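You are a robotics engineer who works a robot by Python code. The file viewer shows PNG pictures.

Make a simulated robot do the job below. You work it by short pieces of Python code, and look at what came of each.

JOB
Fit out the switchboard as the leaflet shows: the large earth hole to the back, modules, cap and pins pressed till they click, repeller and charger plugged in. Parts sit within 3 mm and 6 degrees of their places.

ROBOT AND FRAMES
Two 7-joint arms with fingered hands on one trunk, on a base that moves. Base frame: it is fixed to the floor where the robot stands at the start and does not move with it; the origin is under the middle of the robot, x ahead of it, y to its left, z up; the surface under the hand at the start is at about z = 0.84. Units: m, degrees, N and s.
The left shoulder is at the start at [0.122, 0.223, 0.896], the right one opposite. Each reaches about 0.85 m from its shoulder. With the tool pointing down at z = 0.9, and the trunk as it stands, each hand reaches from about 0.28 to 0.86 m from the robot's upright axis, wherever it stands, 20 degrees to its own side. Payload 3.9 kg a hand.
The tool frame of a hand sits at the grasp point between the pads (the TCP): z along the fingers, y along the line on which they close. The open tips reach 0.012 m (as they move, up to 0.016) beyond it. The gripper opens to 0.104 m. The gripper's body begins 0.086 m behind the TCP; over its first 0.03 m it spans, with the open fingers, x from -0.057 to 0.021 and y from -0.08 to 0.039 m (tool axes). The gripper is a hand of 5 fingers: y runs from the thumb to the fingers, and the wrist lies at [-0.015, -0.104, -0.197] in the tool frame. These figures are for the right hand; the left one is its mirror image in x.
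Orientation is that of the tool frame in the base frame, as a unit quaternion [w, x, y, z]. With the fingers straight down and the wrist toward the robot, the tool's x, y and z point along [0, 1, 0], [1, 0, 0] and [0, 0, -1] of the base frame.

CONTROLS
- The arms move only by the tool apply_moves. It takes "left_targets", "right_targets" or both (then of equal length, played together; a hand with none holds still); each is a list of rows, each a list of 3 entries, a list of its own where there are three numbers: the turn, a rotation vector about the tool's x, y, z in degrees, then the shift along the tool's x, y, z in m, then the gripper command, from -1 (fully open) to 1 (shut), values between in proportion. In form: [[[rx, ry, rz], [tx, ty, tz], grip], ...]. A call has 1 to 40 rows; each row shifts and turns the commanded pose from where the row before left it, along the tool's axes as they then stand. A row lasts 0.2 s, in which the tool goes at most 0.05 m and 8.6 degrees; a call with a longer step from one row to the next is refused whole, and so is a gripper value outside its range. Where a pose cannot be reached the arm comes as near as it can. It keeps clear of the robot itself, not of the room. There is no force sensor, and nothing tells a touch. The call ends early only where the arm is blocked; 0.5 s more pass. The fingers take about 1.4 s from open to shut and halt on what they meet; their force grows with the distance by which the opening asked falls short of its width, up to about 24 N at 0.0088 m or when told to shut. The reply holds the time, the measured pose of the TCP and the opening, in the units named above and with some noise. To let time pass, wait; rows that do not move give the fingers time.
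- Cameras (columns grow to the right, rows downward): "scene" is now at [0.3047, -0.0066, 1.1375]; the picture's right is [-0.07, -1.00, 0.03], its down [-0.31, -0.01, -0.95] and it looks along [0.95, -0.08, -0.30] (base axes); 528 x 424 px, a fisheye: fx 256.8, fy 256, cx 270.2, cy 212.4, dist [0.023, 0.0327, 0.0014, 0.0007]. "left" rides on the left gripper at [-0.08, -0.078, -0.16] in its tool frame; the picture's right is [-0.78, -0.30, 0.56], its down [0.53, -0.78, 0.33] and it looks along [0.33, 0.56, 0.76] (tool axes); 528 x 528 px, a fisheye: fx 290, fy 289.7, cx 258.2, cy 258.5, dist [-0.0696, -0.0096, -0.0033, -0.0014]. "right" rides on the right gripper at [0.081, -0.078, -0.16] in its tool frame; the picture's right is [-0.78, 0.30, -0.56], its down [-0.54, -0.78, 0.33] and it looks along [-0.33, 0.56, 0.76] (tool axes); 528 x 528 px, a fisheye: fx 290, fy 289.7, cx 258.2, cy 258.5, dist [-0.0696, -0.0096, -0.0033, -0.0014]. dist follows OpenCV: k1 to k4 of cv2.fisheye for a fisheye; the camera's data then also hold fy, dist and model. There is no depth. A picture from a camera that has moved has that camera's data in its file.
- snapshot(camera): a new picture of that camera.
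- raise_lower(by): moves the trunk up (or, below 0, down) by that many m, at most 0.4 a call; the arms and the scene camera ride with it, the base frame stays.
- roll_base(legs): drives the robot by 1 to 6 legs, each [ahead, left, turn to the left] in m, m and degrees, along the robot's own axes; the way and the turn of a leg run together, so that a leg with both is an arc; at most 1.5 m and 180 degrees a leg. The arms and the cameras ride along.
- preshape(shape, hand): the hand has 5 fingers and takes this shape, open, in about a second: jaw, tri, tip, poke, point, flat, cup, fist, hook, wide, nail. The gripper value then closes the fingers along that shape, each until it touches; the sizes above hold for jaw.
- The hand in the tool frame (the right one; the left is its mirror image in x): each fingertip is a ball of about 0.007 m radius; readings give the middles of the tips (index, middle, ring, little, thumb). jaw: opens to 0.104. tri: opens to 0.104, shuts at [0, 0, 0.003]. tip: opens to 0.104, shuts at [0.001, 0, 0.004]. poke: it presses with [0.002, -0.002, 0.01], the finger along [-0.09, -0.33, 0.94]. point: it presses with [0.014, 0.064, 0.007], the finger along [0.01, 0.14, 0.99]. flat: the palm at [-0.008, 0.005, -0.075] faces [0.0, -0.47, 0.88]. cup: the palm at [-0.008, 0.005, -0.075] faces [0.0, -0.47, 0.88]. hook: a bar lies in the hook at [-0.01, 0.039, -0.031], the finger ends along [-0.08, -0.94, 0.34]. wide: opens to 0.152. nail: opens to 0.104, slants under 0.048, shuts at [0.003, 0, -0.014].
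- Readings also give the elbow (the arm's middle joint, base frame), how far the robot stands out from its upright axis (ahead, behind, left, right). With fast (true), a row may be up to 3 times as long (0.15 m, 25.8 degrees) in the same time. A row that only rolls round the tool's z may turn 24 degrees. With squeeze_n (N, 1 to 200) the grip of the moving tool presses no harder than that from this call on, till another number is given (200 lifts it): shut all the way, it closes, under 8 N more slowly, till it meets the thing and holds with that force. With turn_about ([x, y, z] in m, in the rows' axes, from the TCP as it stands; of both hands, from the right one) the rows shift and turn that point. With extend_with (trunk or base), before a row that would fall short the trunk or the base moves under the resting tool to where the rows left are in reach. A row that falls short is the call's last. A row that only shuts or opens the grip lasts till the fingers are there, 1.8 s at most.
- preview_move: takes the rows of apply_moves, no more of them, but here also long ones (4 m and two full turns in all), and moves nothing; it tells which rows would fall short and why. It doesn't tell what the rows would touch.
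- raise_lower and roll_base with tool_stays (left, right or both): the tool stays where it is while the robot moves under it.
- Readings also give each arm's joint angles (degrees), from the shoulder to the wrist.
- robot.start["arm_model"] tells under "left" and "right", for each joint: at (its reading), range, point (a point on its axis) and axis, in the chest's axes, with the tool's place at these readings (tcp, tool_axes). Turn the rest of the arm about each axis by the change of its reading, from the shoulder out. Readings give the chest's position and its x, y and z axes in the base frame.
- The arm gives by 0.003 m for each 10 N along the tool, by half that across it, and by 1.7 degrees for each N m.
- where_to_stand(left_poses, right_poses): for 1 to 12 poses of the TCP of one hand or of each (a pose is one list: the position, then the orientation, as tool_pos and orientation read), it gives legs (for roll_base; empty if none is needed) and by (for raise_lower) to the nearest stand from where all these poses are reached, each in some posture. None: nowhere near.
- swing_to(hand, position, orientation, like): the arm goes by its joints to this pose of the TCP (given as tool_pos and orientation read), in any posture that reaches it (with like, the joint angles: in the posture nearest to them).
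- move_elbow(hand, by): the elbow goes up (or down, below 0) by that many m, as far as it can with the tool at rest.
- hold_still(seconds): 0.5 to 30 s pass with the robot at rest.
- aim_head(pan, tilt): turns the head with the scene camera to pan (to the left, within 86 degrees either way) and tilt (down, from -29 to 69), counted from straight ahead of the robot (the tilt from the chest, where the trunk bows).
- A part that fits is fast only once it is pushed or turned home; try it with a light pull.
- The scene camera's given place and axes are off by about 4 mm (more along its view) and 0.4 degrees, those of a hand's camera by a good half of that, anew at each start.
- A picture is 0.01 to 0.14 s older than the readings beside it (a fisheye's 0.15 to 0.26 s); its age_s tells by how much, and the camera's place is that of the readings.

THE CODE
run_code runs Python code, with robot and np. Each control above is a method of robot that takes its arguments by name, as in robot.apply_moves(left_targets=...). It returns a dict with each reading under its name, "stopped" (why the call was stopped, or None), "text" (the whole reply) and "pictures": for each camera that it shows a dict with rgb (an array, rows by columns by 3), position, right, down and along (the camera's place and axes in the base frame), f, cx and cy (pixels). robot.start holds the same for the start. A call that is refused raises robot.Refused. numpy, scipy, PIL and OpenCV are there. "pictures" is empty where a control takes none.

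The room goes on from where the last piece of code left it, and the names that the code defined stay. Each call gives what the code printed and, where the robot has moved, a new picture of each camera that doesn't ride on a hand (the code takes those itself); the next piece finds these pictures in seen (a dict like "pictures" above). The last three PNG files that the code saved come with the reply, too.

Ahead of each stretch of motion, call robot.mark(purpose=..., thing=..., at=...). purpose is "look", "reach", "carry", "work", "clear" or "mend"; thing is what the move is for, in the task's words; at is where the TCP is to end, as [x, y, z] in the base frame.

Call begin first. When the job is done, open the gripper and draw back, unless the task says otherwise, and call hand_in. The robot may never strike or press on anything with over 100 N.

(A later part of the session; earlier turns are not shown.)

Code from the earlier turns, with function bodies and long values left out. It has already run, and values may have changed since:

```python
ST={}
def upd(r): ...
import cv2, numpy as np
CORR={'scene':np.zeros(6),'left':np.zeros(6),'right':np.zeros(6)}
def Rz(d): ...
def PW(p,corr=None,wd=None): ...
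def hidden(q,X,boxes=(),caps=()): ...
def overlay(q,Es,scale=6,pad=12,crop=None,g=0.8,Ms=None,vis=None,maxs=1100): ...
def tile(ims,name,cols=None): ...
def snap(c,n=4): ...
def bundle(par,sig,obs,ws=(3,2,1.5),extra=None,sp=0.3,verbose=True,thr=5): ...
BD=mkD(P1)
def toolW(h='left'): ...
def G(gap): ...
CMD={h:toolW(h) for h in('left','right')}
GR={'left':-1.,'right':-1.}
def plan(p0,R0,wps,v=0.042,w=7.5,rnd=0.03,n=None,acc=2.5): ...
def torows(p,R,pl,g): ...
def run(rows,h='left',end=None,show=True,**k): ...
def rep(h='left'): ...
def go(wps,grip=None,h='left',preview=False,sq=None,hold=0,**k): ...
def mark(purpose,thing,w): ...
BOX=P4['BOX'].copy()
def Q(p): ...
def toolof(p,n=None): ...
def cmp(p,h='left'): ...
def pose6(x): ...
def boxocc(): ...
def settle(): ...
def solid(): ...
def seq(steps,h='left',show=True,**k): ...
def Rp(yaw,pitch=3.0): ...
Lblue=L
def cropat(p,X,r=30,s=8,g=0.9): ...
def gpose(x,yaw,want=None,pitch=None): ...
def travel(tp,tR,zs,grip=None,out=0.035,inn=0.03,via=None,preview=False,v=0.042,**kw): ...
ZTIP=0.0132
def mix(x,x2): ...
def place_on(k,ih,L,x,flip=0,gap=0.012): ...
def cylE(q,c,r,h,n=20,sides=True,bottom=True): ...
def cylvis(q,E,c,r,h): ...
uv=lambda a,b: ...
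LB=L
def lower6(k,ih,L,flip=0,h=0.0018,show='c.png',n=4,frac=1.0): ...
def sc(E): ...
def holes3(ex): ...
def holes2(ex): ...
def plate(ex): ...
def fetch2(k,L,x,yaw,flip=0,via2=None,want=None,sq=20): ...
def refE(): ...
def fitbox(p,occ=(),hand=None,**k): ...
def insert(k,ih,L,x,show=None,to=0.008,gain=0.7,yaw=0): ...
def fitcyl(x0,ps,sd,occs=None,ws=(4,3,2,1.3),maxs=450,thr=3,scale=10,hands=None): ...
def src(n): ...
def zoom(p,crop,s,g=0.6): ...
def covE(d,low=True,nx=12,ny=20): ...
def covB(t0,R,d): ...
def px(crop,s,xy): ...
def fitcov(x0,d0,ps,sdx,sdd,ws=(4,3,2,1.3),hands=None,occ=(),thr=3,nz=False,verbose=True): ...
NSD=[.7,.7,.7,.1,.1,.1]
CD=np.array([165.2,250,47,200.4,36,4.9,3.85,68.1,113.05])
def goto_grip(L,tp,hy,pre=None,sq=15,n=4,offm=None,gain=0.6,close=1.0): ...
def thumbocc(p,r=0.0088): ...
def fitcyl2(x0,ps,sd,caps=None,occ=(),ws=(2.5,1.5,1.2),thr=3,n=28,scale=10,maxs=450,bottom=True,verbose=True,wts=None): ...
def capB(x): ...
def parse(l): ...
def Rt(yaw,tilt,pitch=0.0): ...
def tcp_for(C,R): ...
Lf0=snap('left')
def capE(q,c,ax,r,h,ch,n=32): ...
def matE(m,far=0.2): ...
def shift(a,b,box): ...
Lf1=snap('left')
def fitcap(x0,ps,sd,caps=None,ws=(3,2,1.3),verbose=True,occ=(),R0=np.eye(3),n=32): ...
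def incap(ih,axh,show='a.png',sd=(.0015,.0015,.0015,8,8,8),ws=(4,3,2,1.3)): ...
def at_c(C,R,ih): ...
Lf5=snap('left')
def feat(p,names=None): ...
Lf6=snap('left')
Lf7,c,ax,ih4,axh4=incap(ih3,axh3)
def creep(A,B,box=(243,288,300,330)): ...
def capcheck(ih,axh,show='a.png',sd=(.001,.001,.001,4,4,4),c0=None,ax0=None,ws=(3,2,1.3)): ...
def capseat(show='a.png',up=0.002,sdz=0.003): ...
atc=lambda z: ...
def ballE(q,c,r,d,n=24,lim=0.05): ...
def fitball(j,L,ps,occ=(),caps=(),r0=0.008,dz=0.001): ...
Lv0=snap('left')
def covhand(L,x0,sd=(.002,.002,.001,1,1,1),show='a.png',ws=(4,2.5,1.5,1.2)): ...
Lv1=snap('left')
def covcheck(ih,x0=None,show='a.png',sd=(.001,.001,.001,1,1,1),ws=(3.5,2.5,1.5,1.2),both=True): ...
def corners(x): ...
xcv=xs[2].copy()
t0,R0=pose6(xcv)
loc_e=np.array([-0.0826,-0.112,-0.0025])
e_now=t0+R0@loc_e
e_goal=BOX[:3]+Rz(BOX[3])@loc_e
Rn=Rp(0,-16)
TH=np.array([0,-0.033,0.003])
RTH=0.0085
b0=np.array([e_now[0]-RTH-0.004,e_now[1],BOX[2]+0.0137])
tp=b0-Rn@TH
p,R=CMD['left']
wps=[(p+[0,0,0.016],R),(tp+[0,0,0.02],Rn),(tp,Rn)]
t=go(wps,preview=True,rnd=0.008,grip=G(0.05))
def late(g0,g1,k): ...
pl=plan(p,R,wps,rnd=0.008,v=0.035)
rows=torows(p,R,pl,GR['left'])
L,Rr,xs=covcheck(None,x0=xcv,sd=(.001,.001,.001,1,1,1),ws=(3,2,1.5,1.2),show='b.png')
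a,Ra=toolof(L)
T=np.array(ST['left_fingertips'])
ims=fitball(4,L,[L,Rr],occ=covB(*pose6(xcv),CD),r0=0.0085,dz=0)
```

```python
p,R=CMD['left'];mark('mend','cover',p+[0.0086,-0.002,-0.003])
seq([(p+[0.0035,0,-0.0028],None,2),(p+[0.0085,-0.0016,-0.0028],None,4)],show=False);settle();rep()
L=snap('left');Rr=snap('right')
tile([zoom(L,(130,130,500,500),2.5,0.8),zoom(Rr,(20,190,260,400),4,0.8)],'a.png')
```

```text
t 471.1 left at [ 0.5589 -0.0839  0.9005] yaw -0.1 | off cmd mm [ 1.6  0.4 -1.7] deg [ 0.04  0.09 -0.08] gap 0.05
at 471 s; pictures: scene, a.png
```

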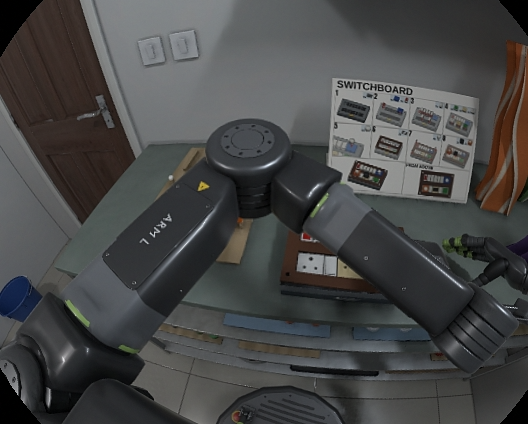

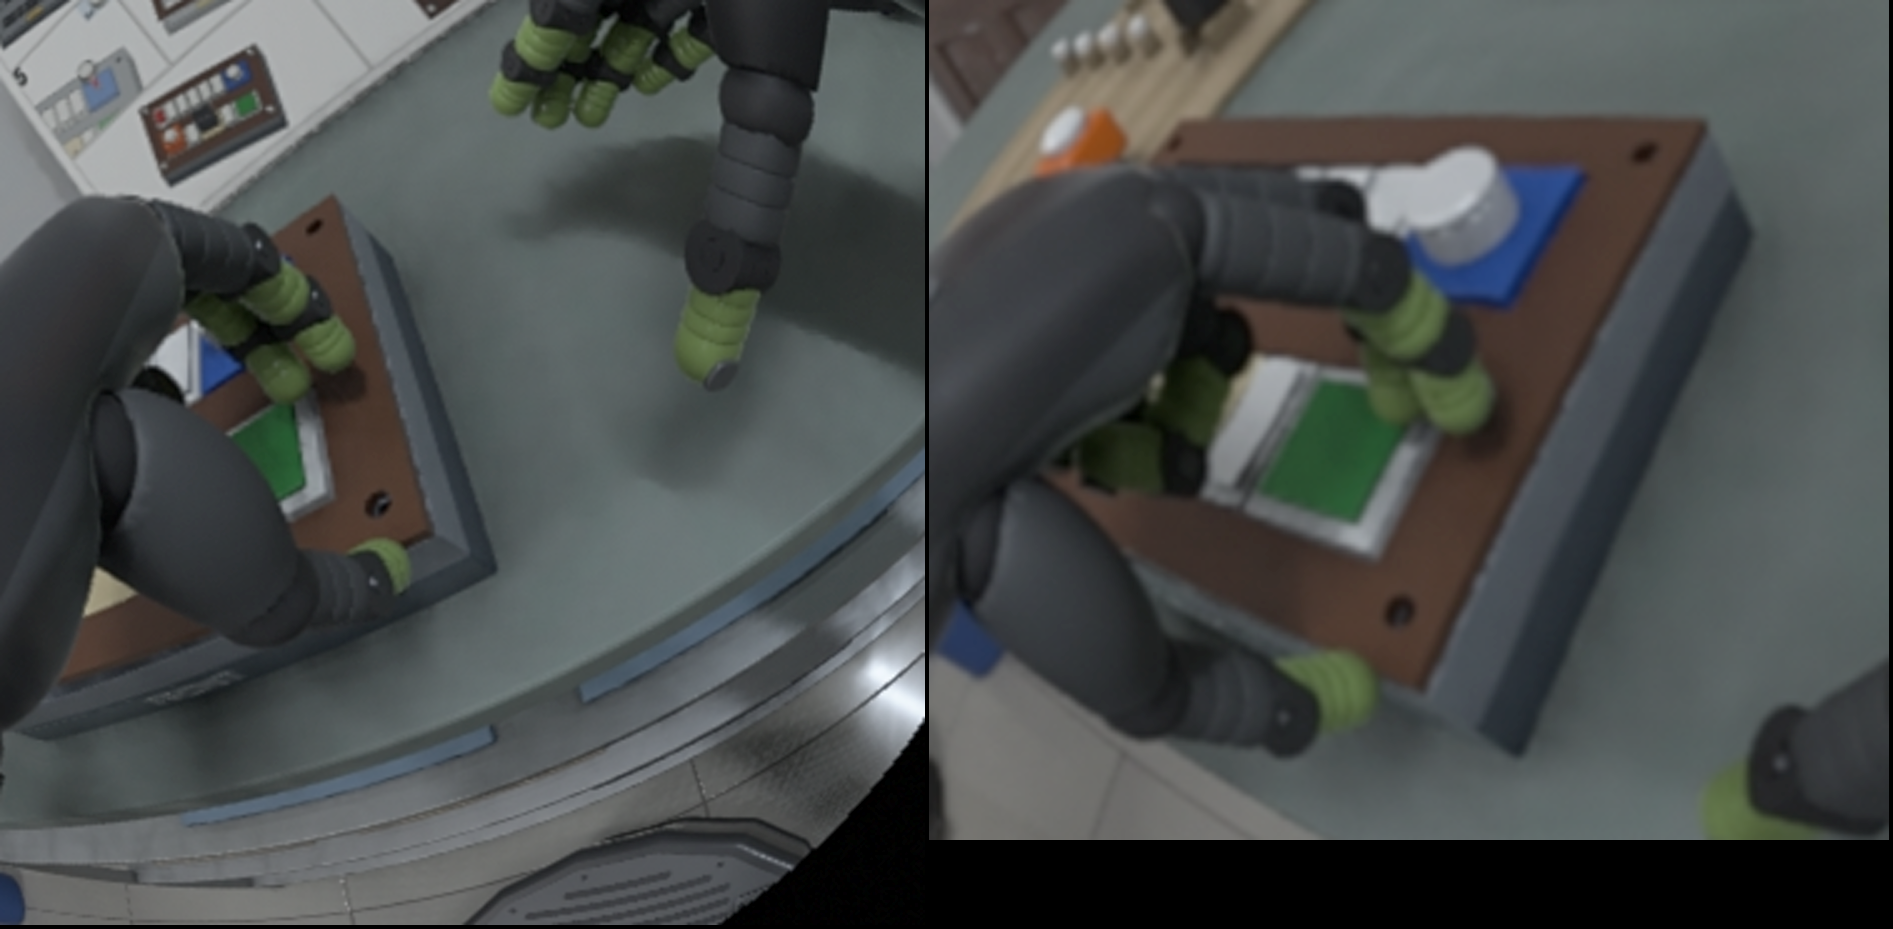

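```python
L,Rr,xs=covcheck(None,x0=np.r_[BOX[:3]+[0,0,0.0049],BOX[3],0,0],sd=(.001,.001,.001,1,1,1),ws=(3,2,1.5,1.2),show='a.png');corners(xs[2])
Lk,Rk=L,Rr
pin0=np.array([[0.813,0.524],[0.815,0.481],[0.8158,0.4378],[0.8163,0.3946]])
ims=[cropat(Lf0,np.r_[pin0[3],0.862],16,14,0.8),cropat(Lf1,np.r_[pin0[3],0.862],16,14,0.8),cropat(Lblue,np.r_[pin0[3],0.862],22,10,0.7),cropat(Lblue,np.r_[pin0[2],0.862],22,10,0.7),
     cropat(LB,np.r_[pin0[0],0.862],22,10,0.7),cropat(LB,np.r_[pin0[3],0.862],22,10,0.7),cropat(Lv1,np.r_[pin0[3]+[0.0138,0],0.862],22,10,0.7),cropat(Lf5,np.r_[pin0[2]+[0.0138,0],0.862],16,14,0.7)]
tile(ims,'b.png',4)
```

```text
box in left n [ 0.11  0.53  0.11 -0.05  0.03 -0.  ] pts 18 med 0.19
  box in right n [-0.58  0.04  0.02 -0.03 -0.04  0.02] pts 36 med 0.17
  cam-derived tool [ 0.5588 -0.0837  0.9007] off cmd mm [ 1.45  0.6  -1.43] deg [-0.09  0.25 -0.03]
  left: err mm [-0.25  0.45] underside above box 0.5 yaw 0.01 tilt [-0.26  0.13]
  right: err mm [0.73 0.44] underside above box 1.4 yaw -0.38 tilt [ 0.33 -0.44]
  left+right: err mm [0.88 0.75] underside above box 2.3 yaw -0.22 tilt [ 1.02 -0.27]
   window corner BL [1.3 0.6 4.4]
   window corner BR [0.5 0.6 0.8]
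   window corner FL [1.3 1.1 3.8]
   window corner FR [0.5 1.1 0.3]
at 471 s; pictures: a.png, b.png
```

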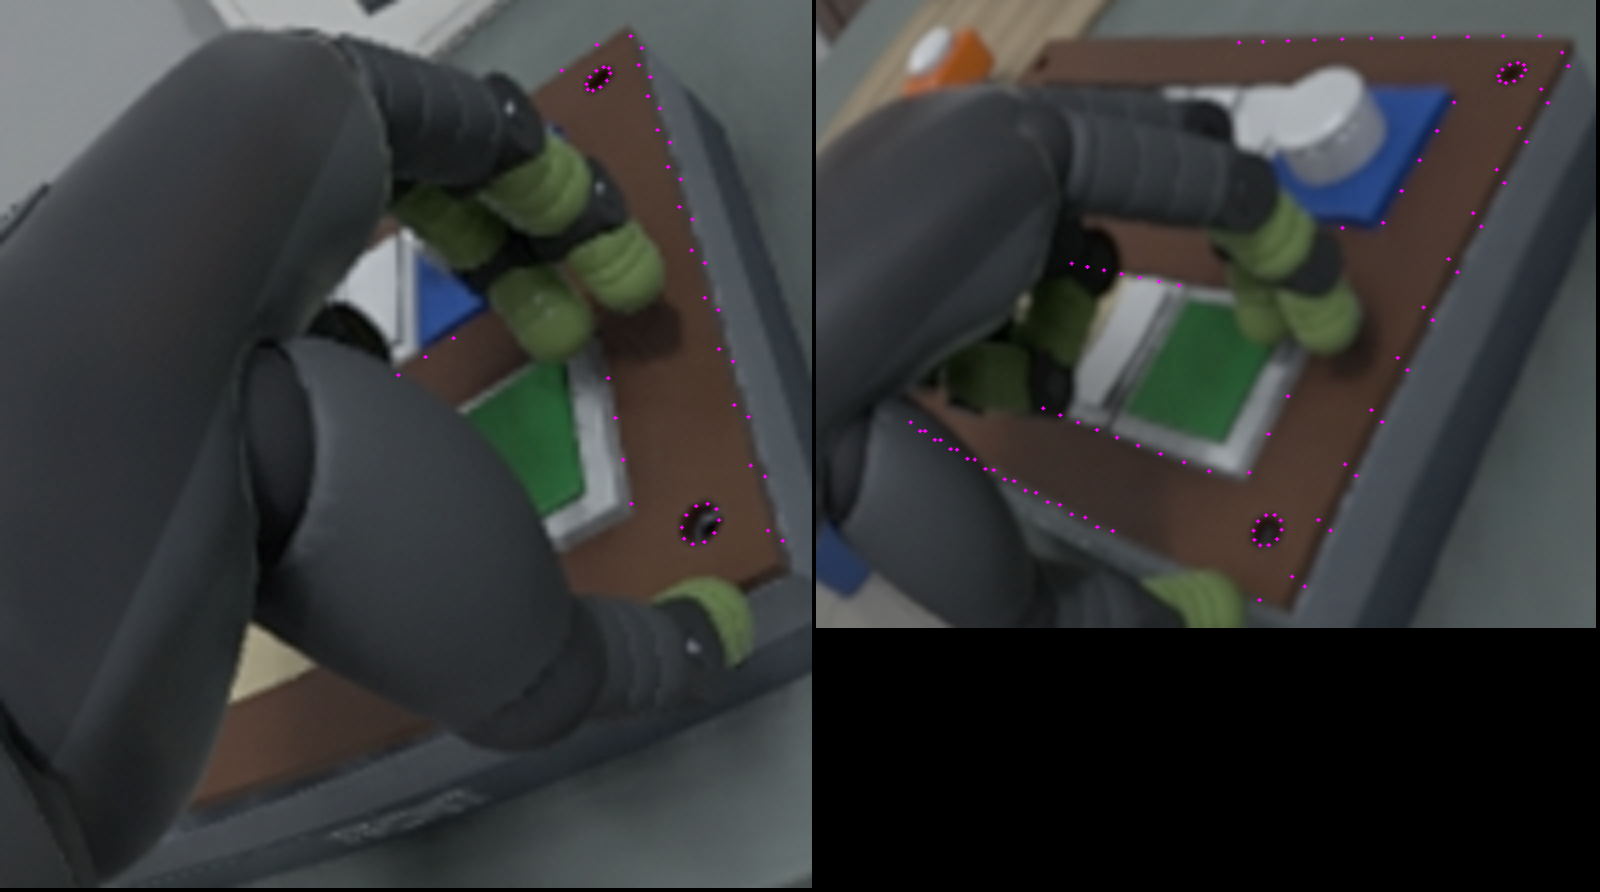

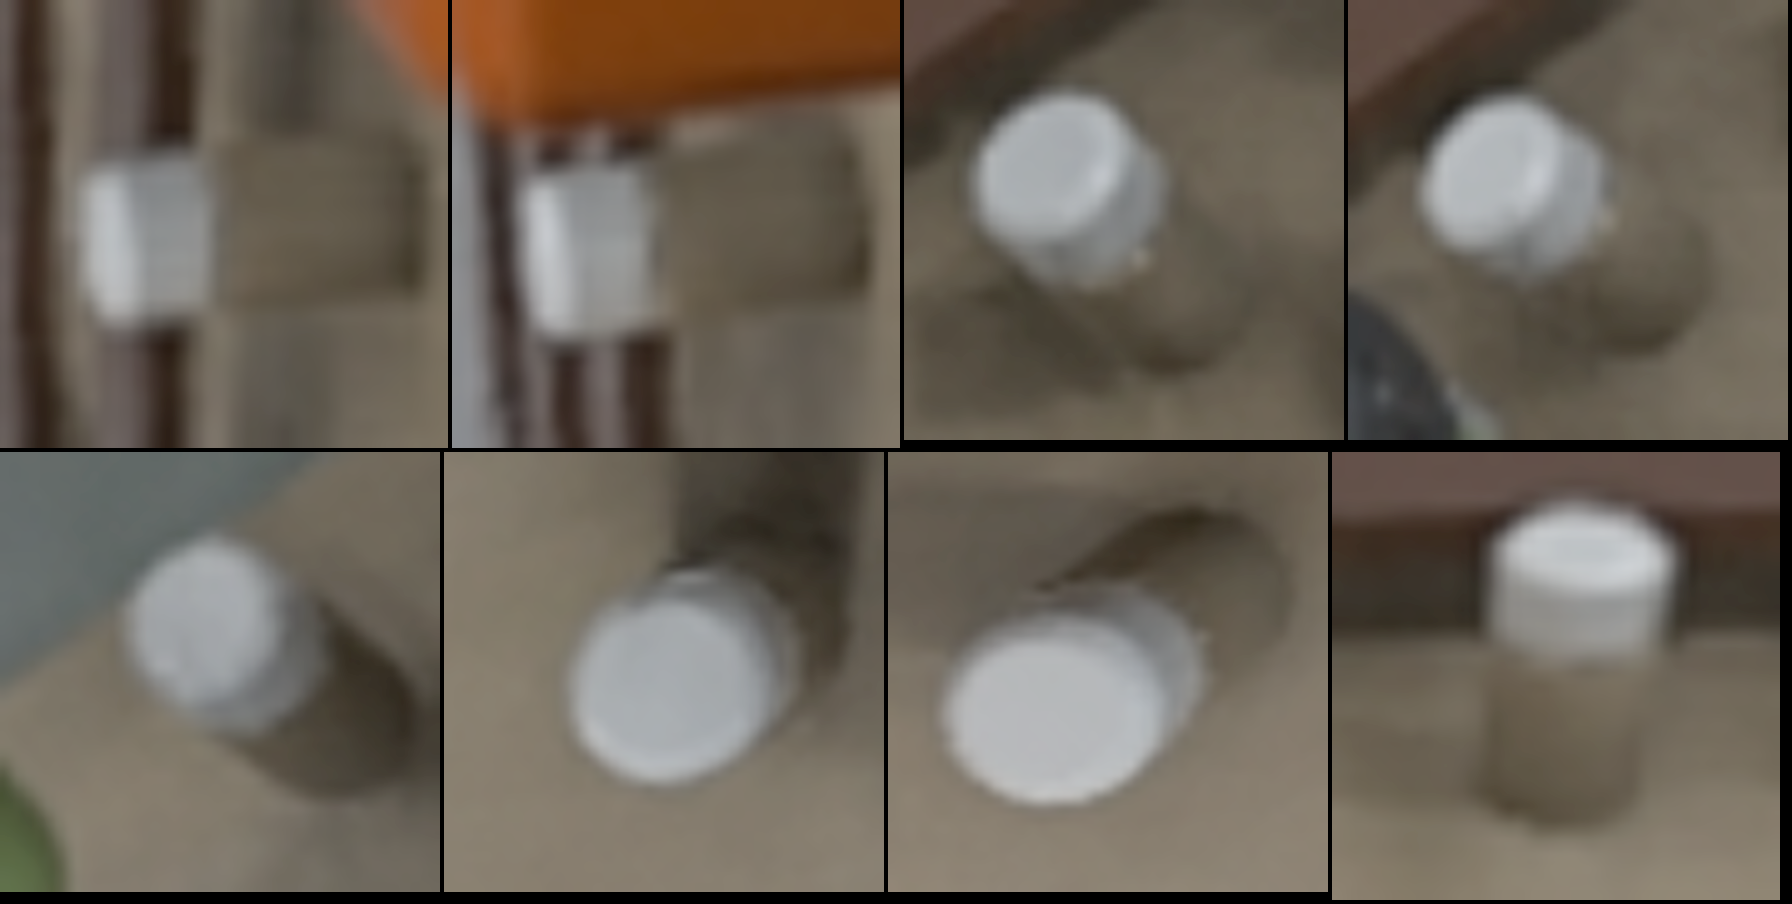

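```python
pics=[Lv0,Lv1,Lf5,Lf7,Lf6]
par={'d':[0.0062,0.009,0.001],'z':[0.8672]};sig={'d':[.0004,.001,.0004],'z':[.001]}
for j in range(4): par['p%d'%j]=list(pin0[j]+[0.0138,-0.0007]);sig['p%d'%j]=[.002,.002]
obs=[];lab=[]
for i,p in enumerate(pics[:4]):
    par['n%d'%i]=[0]*6;sig['n%d'%i]=NSD
    qf=lambda P_,p=p,i=i:PW(p,CORR[p['cam']]+P_['n%d'%i]);q0=Q(p)
    ef=lambda P_,q0=q0:[capE(q0,np.r_[P_['p%d'%j],P_['z']],[0,0,1],*P_['d'],n=16) for j in range(4)]
    obs.append((qf,(lambda P_,ef=ef:np.vstack([e[0] for e in ef(P_)])),(lambda P_,q,E,ef=ef,p=p:np.concatenate([e[1] for e in ef(P_)])),0.5))
P_,SD,Ms,rs=bundle(par,sig,obs,ws=(4,3,2,1.5,1.2),thr=3)
for k in P_:
    if k[0]!='n': print(k,(P_[k]*1e3).round(2),(SD[k]*1e3).round(2))
tile([overlay(o[0](P_),o[1](P_),vis=[o[2](P_,o[0](P_),o[1](P_))],scale=8,maxs=900,pad=8) for o in obs],'a.png',2)
PINS=[np.r_[P_['p%d'%j],P_['z']] for j in range(4)];PD=P_['d'].copy()
```

```text
n/med: [(96, 0.18), (94, 0.14), (103, 0.2), (104, 0.15)]
d [6.77 8.15 1.28] [0.06 0.26 0.36]
z [868.81] [0.51]
p0 [829.69 523.26] [0.48 0.52]
p1 [830.13 480.5 ] [0.46 0.47]
p2 [830.71 437.53] [0.45 0.42]
p3 [831.3  394.58] [0.45 0.4 ]
at 471 s; pictures: a.png
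```

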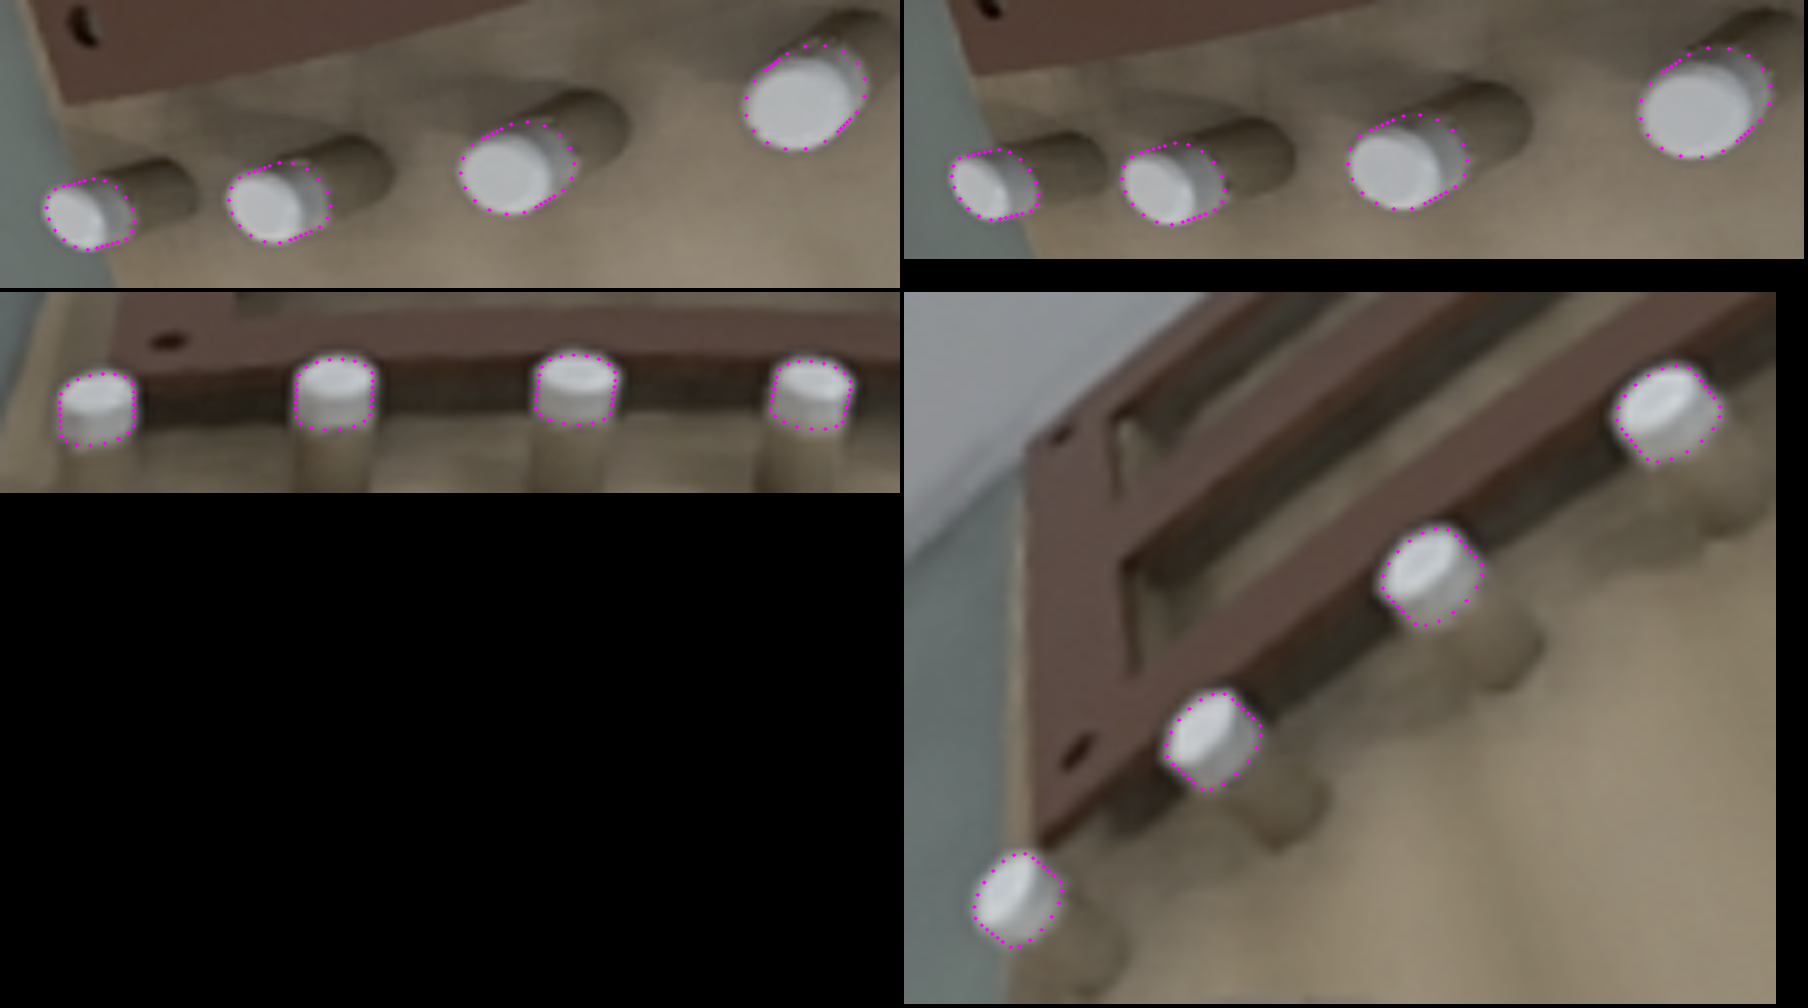

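```python
WP=np.array([0.0,0.0,0.0038])
def pin_reach(j,up=0.017,zs=0.94):
    tp,tR=gpose(PINS[j],0,WP,pitch=0.5);mark('reach','pin',tp)
    travel(tp+[0,0,up],tR,zs,grip=G(0.028),sq=200);settle()
    L=snap('left');cmp(L);c,ims=fithead(PINS[j],[L],[.002,.002,.0004],ws=(4,3,2,1.3));tile(ims+[zoom(L,(200,230,340,380),5,0.8)],'a.png')
    print('  moved from the earlier fit by',((c-PINS[j])*1e3).round(1));return L,c
def fithead(c0,ps,sd,caps=None,ws=(3,2,1.3),occ=()):
    obs=[]
    for i,p in enumerate(ps):
        q=Q(p);cp=caps[i] if caps else thumbocc(p,0.008)
        ef=lambda P_,q=q:capE(q,P_['x'],[0,0,1],*PD,n=20)
        obs.append(((lambda P_,q=q:q),(lambda P_,ef=ef:ef(P_)[0]),(lambda P_,q,E,ef=ef,cp=cp:ef(P_)[1]&~hidden(q,E[:,:3],list(occ),cp)),0.5))
    P_,SD,Ms,rs=bundle({'x':list(c0)},{'x':list(sd)},obs,ws=ws,thr=3,verbose=False)
    return P_['x'],[overlay(o[0](P_),o[1](P_),vis=[o[2](P_,o[0](P_),o[1](P_))],scale=12,maxs=450,pad=12) for o in obs]
mark('reach','pin',PINS[3])
upd(robot.preshape(shape='tip',hand='left'));GR['left']=-1
Lp0,cp=pin_reach(3)
Rf=snap('right',8);Sf=snap('scene',8)
tile([zoom(Rf,(20,190,260,400),4,0.8),zoom(Sf,(270,205,430,315),5.5,0.8)],'b.png');print(ST['left_fingertips'])
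```

```text
t 476.9 left at [0.8322 0.396  0.8895] yaw -0.0 | off cmd mm [ 0.9  1.4 -0.1] deg [-0.04 -0.18 -0.03] gap 0.0263
  cam-derived tool [0.8335 0.3945 0.8896] off cmd mm [ 2.16 -0.03  0.02] deg [-0.   -0.15  0.1 ]
  moved from the earlier fit by [1.9 0.7 0. ]
[[-0.0003, 0.0203, 0.0041], [0.0087, -0.0028, -0.0483], [0.0252, -0.0069, -0.0553], [0.0369, -0.0082, -0.0624], [0.0009, -0.0226, 0.0029]]
at 477 s; pictures: scene, a.png, b.png
```

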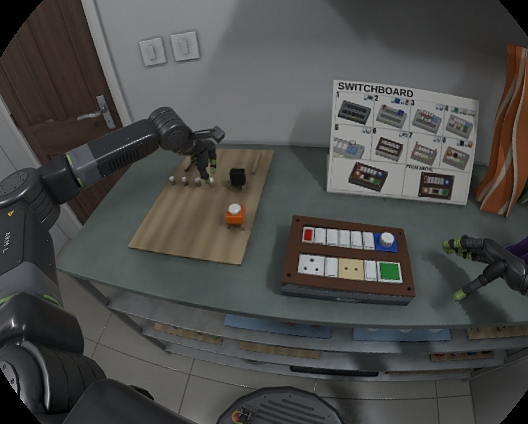

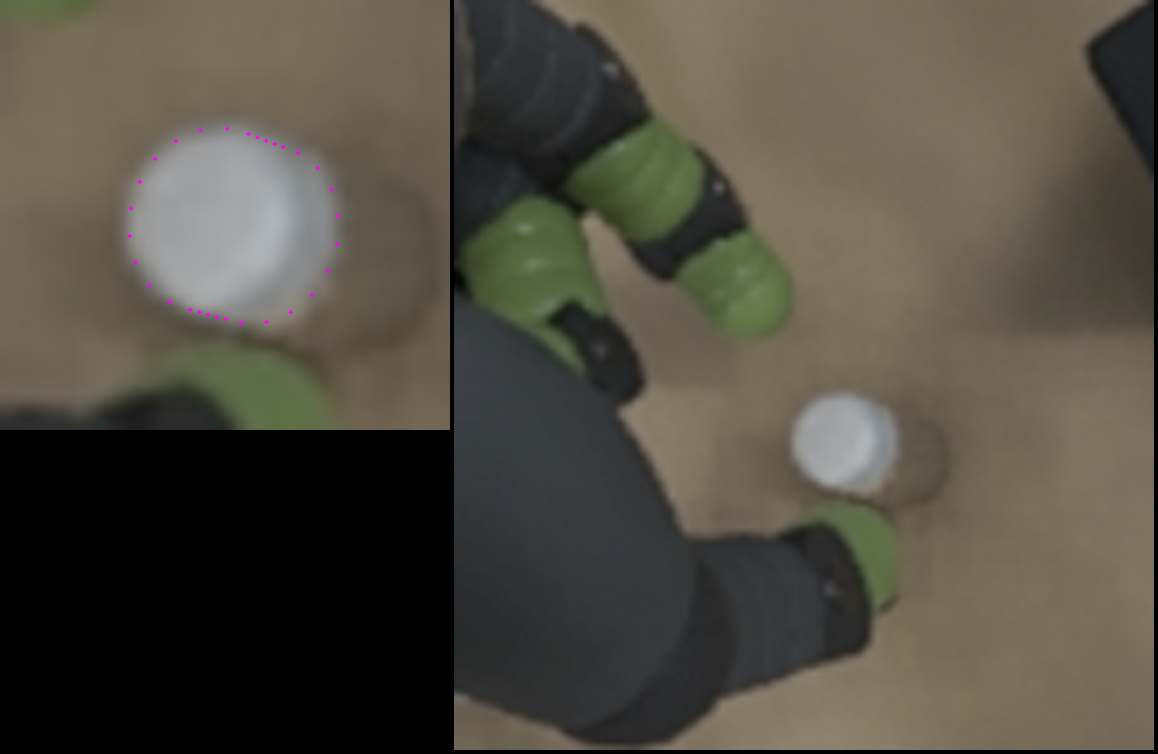

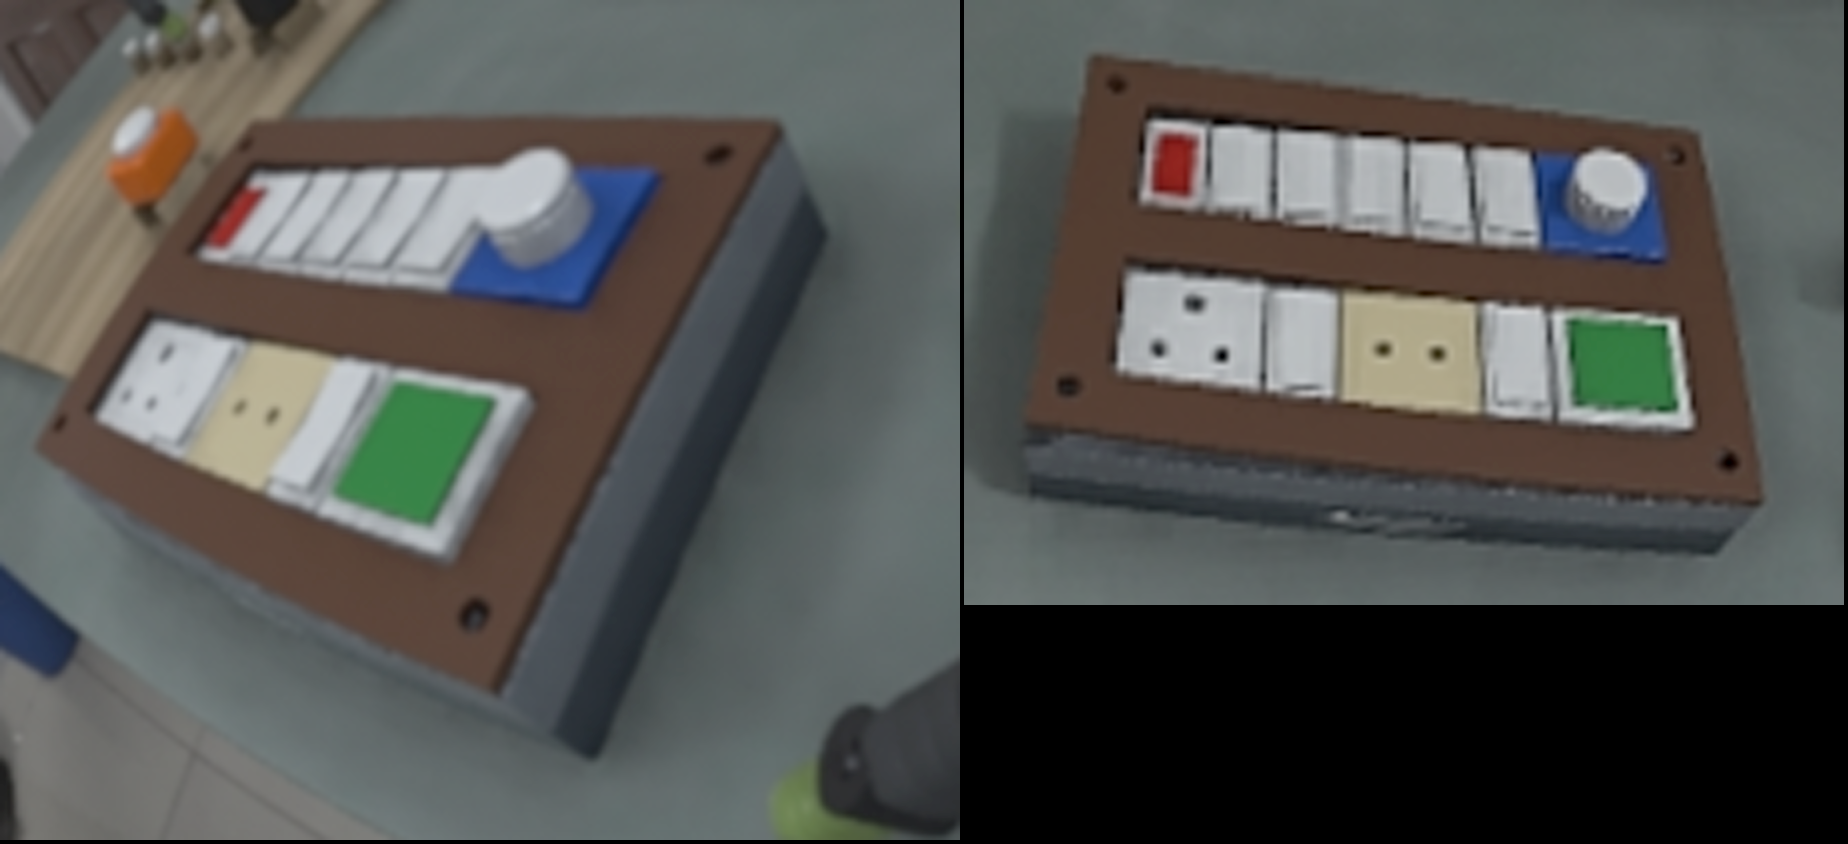

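```python
xg=np.r_[BOX[:3]+[0.0005,0.0005,0.0049+0.0052],BOX[3]-0.3,2.4,0]
for it in range(2):
    oc=[(c_,R_,h_+0.0008) for c_,R_,h_ in covB(*pose6(xg),CD)]
    fitbox(Rf,oc,None);fitbox(Sf,oc,None,sd=(1.5,1.5,1.5,.2,.2,.2))
    for ps in ([Rf],[Sf],[Rf,Sf]):
        P_,ims=fitcov(xg,CD,ps,(.001,.001,.002,1,1.5,1.5),[1e-4]*9,ws=(3,2,1.5,1.2),verbose=False,occ=boxocc()+solid());x=P_['x']
        print(np.round((x[:3]-BOX[:3]-[0,0,0.0049])*1e3,2),x[3:].round(2))
    xg=x
corners(xg);tile(ims,'a.png');xcv=xg
tile([zoom(Sf,(275,210,345,305),9,0.7),zoom(Rf,(25,212,115,320),8,0.7)],'b.png')
```

```text
box in right n [ 0.29  0.58 -0.27 -0.08  0.03 -0.01] pts 143 med 0.23
  box in scene n [-0.02  0.14 -0.08 -0.05 -0.02 -0.04] pts 143 med 0.18
[0.08 0.02 6.04] [-0.06  2.87 -0.23]
[ 0.72 -0.03  5.59] [-0.19  2.71  0.04]
[ 0.18 -0.05  6.11] [-0.06  2.87 -0.12]
  box in right n [-0.29  0.55  0.16 -0.08  0.05 -0.02] pts 126 med 0.19
  box in scene n [-0.02  0.14 -0.08 -0.05 -0.02 -0.04] pts 143 med 0.18
[0.13 0.4  5.98] [-0.07  2.81 -0.2 ]
[ 0.54 -0.06  5.81] [-0.15  2.8   0.07]
[0.12 0.09 6.2 ] [-0.09  2.78 -0.08]
   window corner BL [ 0.3  0.1 11.1]
   window corner BR [-0.   0.4  1.4]
   window corner FL [ 0.3  0.3 11. ]
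   window corner FR [-0.   0.5  1.3]
at 477 s; pictures: a.png, b.png
```

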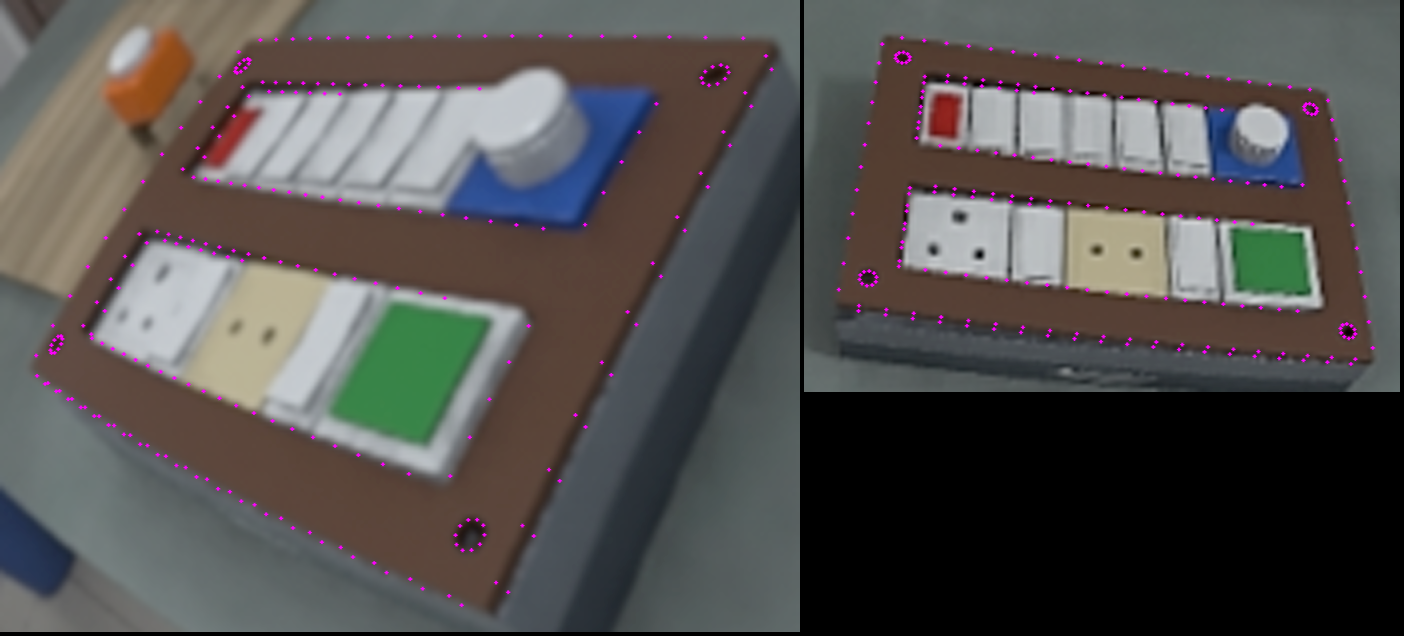

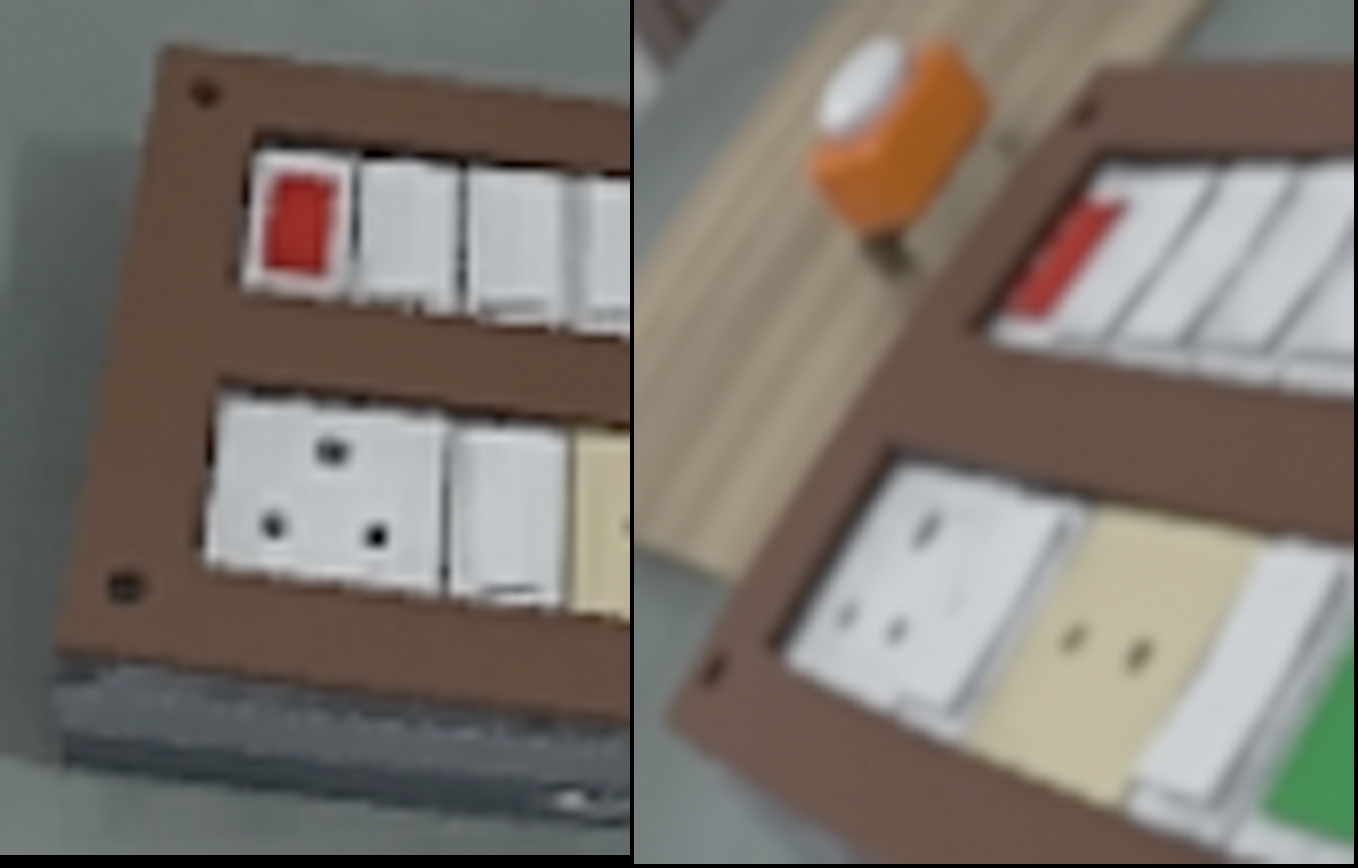

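```python
t0,R0=pose6(xcv);pt=t0+R0@np.array([0,0.068,0]);print((pt-BOX[:3])*1e3)
Rv=Rp(0,1.0);tp=pt+[0.0003,-0.0005,ZTIP+0.004]
mark('mend','cover',tp-[0,0,0.013]);travel(tp,Rv,0.94,grip=G(0.003),sq=6,inn=0.02);settle()
L=snap('left');Rr=snap('right');oc=[(c_,R_,h_+0.0008) for c_,R_,h_ in covB(*pose6(xcv),CD)];fitbox(L,oc,L);fitbox(Rr,oc,L);cmp(L)
P_,ims=fitcov(xcv,CD,[L,Rr],(.001,.001,.001,1,1,1),[1e-4]*9,ws=(3,2,1.5,1.2),verbose=False,hands=[L,L],occ=boxocc()+solid());corners(P_['x'])
tile([zoom(L,(130,130,500,500),2.5,0.8),zoom(Rr,(20,190,260,400),4,0.8)],'a.png');print(ST['left_fingertips'])
```

```text
[ 0.2273 68.0105 14.399 ]
t 480.3 left at [0.6184 0.0937 0.9107] yaw -0.3 | off cmd mm [ 0.7 -1.  -0.2] deg [ 0.05 -0.18 -0.35] gap 0.0019
  box in left n [ 0.39  0.14  1.41 -0.02 -0.02  0.03] pts 119 med 0.15
  box in right n [-0.46 -0.02 -0.26 -0.01 -0.05 -0.03] pts 127 med 0.20
  cam-derived tool [0.6189 0.0937 0.9111] off cmd mm [ 1.26 -1.03  0.22] deg [-0.03 -0.03 -0.26]
   window corner BL [ 0.6  0.2 11. ]
   window corner BR [0.1 0.5 0.9]
   window corner FL [ 0.6  0.6 10.9]
   window corner FR [0.1 0.8 0.9]
[[-0.0003, 0.0086, 0.0038], [0.0087, -0.0028, -0.0483], [0.0247, -0.0077, -0.055], [0.0364, -0.0077, -0.062], [-0.0003, -0.0087, 0.0031]]
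at 481 s; pictures: scene, a.png
```

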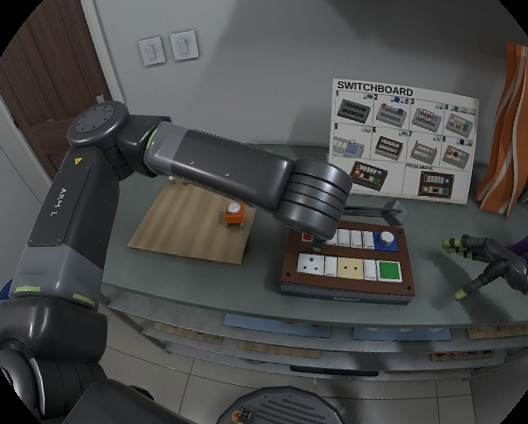

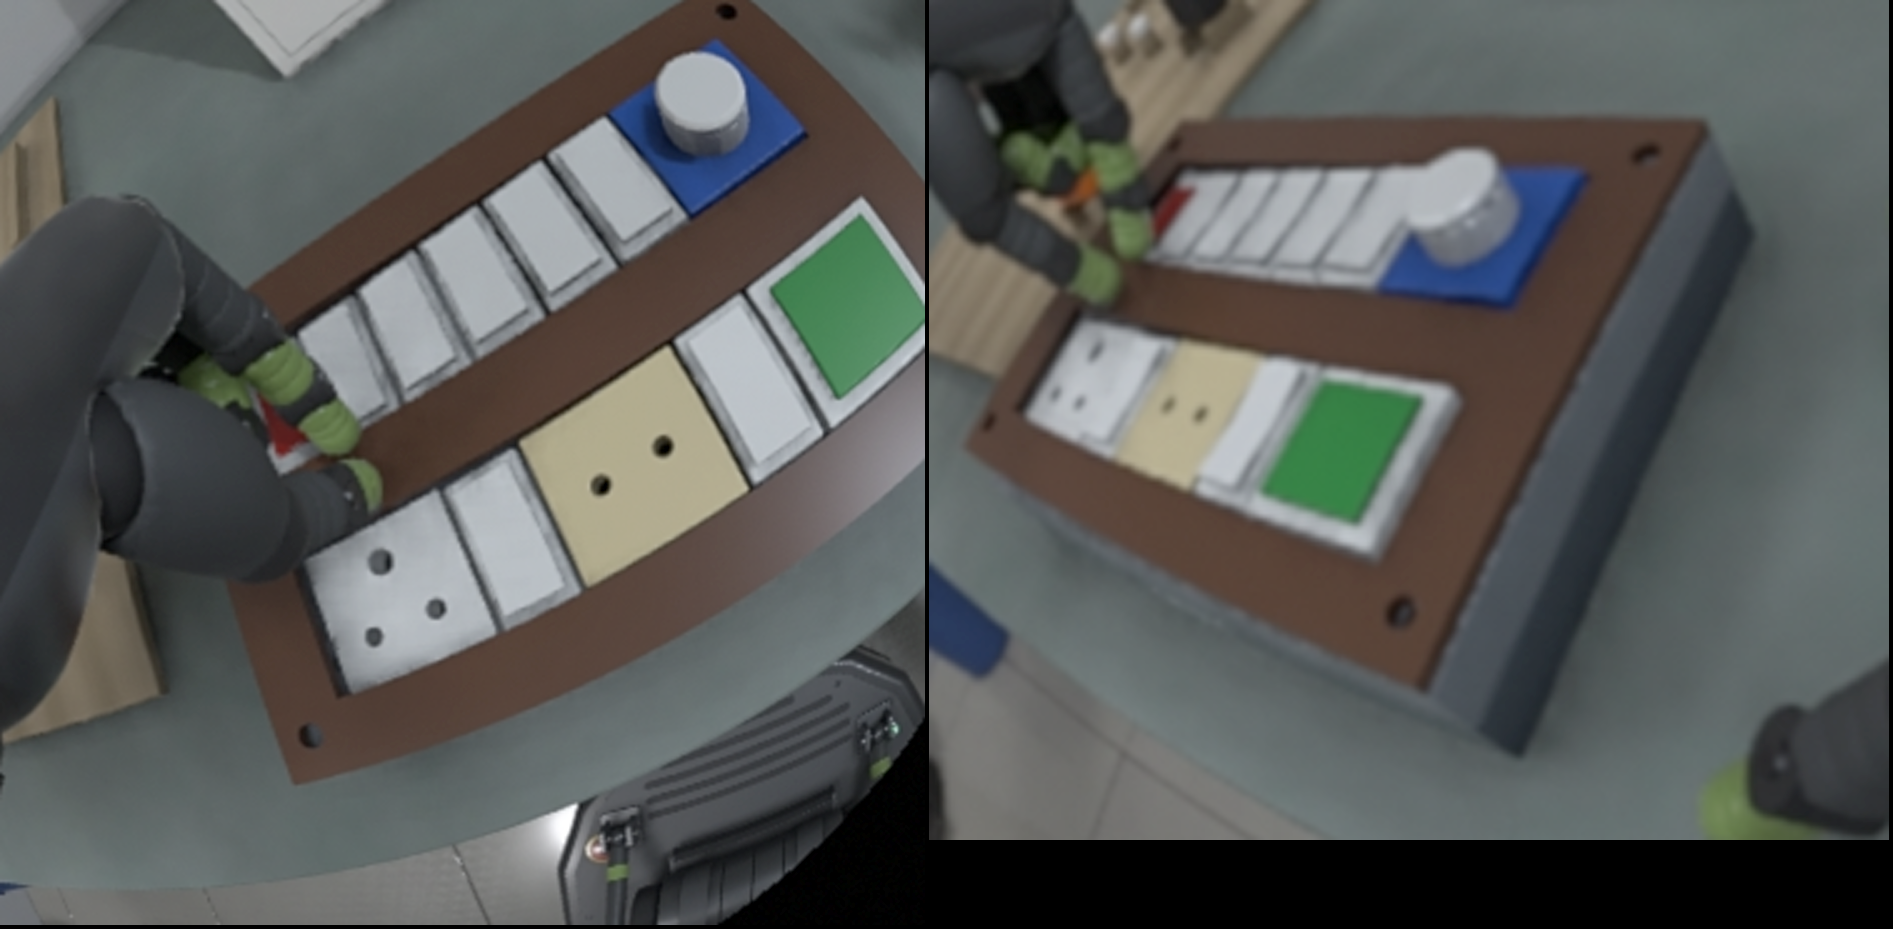

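```python
p,R=CMD['left']
seq([(p+[-0.0003,0.0005,-0.0055],None,2),(p+[-0.0028,0.0005,-0.0072],None,3)],show=False);settle();rep()
L=snap('left');Rr=snap('right')
tile([zoom(L,(130,130,500,500),2.5,0.8),zoom(Rr,(20,190,260,400),4,0.8)],'a.png');print(ST['left_fingertips'])
```

```text
t 483.2 left at [0.6162 0.0955 0.9015] yaw -0.3 | off cmd mm [ 1.3  0.4 -2.2] deg [ 0.05 -0.18 -0.35] gap 0.0019
[[-0.0003, 0.0086, 0.0038], [0.0087, -0.0028, -0.0483], [0.0247, -0.0077, -0.055], [0.0364, -0.0077, -0.062], [-0.0003, -0.0087, 0.0031]]
at 483 s; pictures: scene, a.png
```

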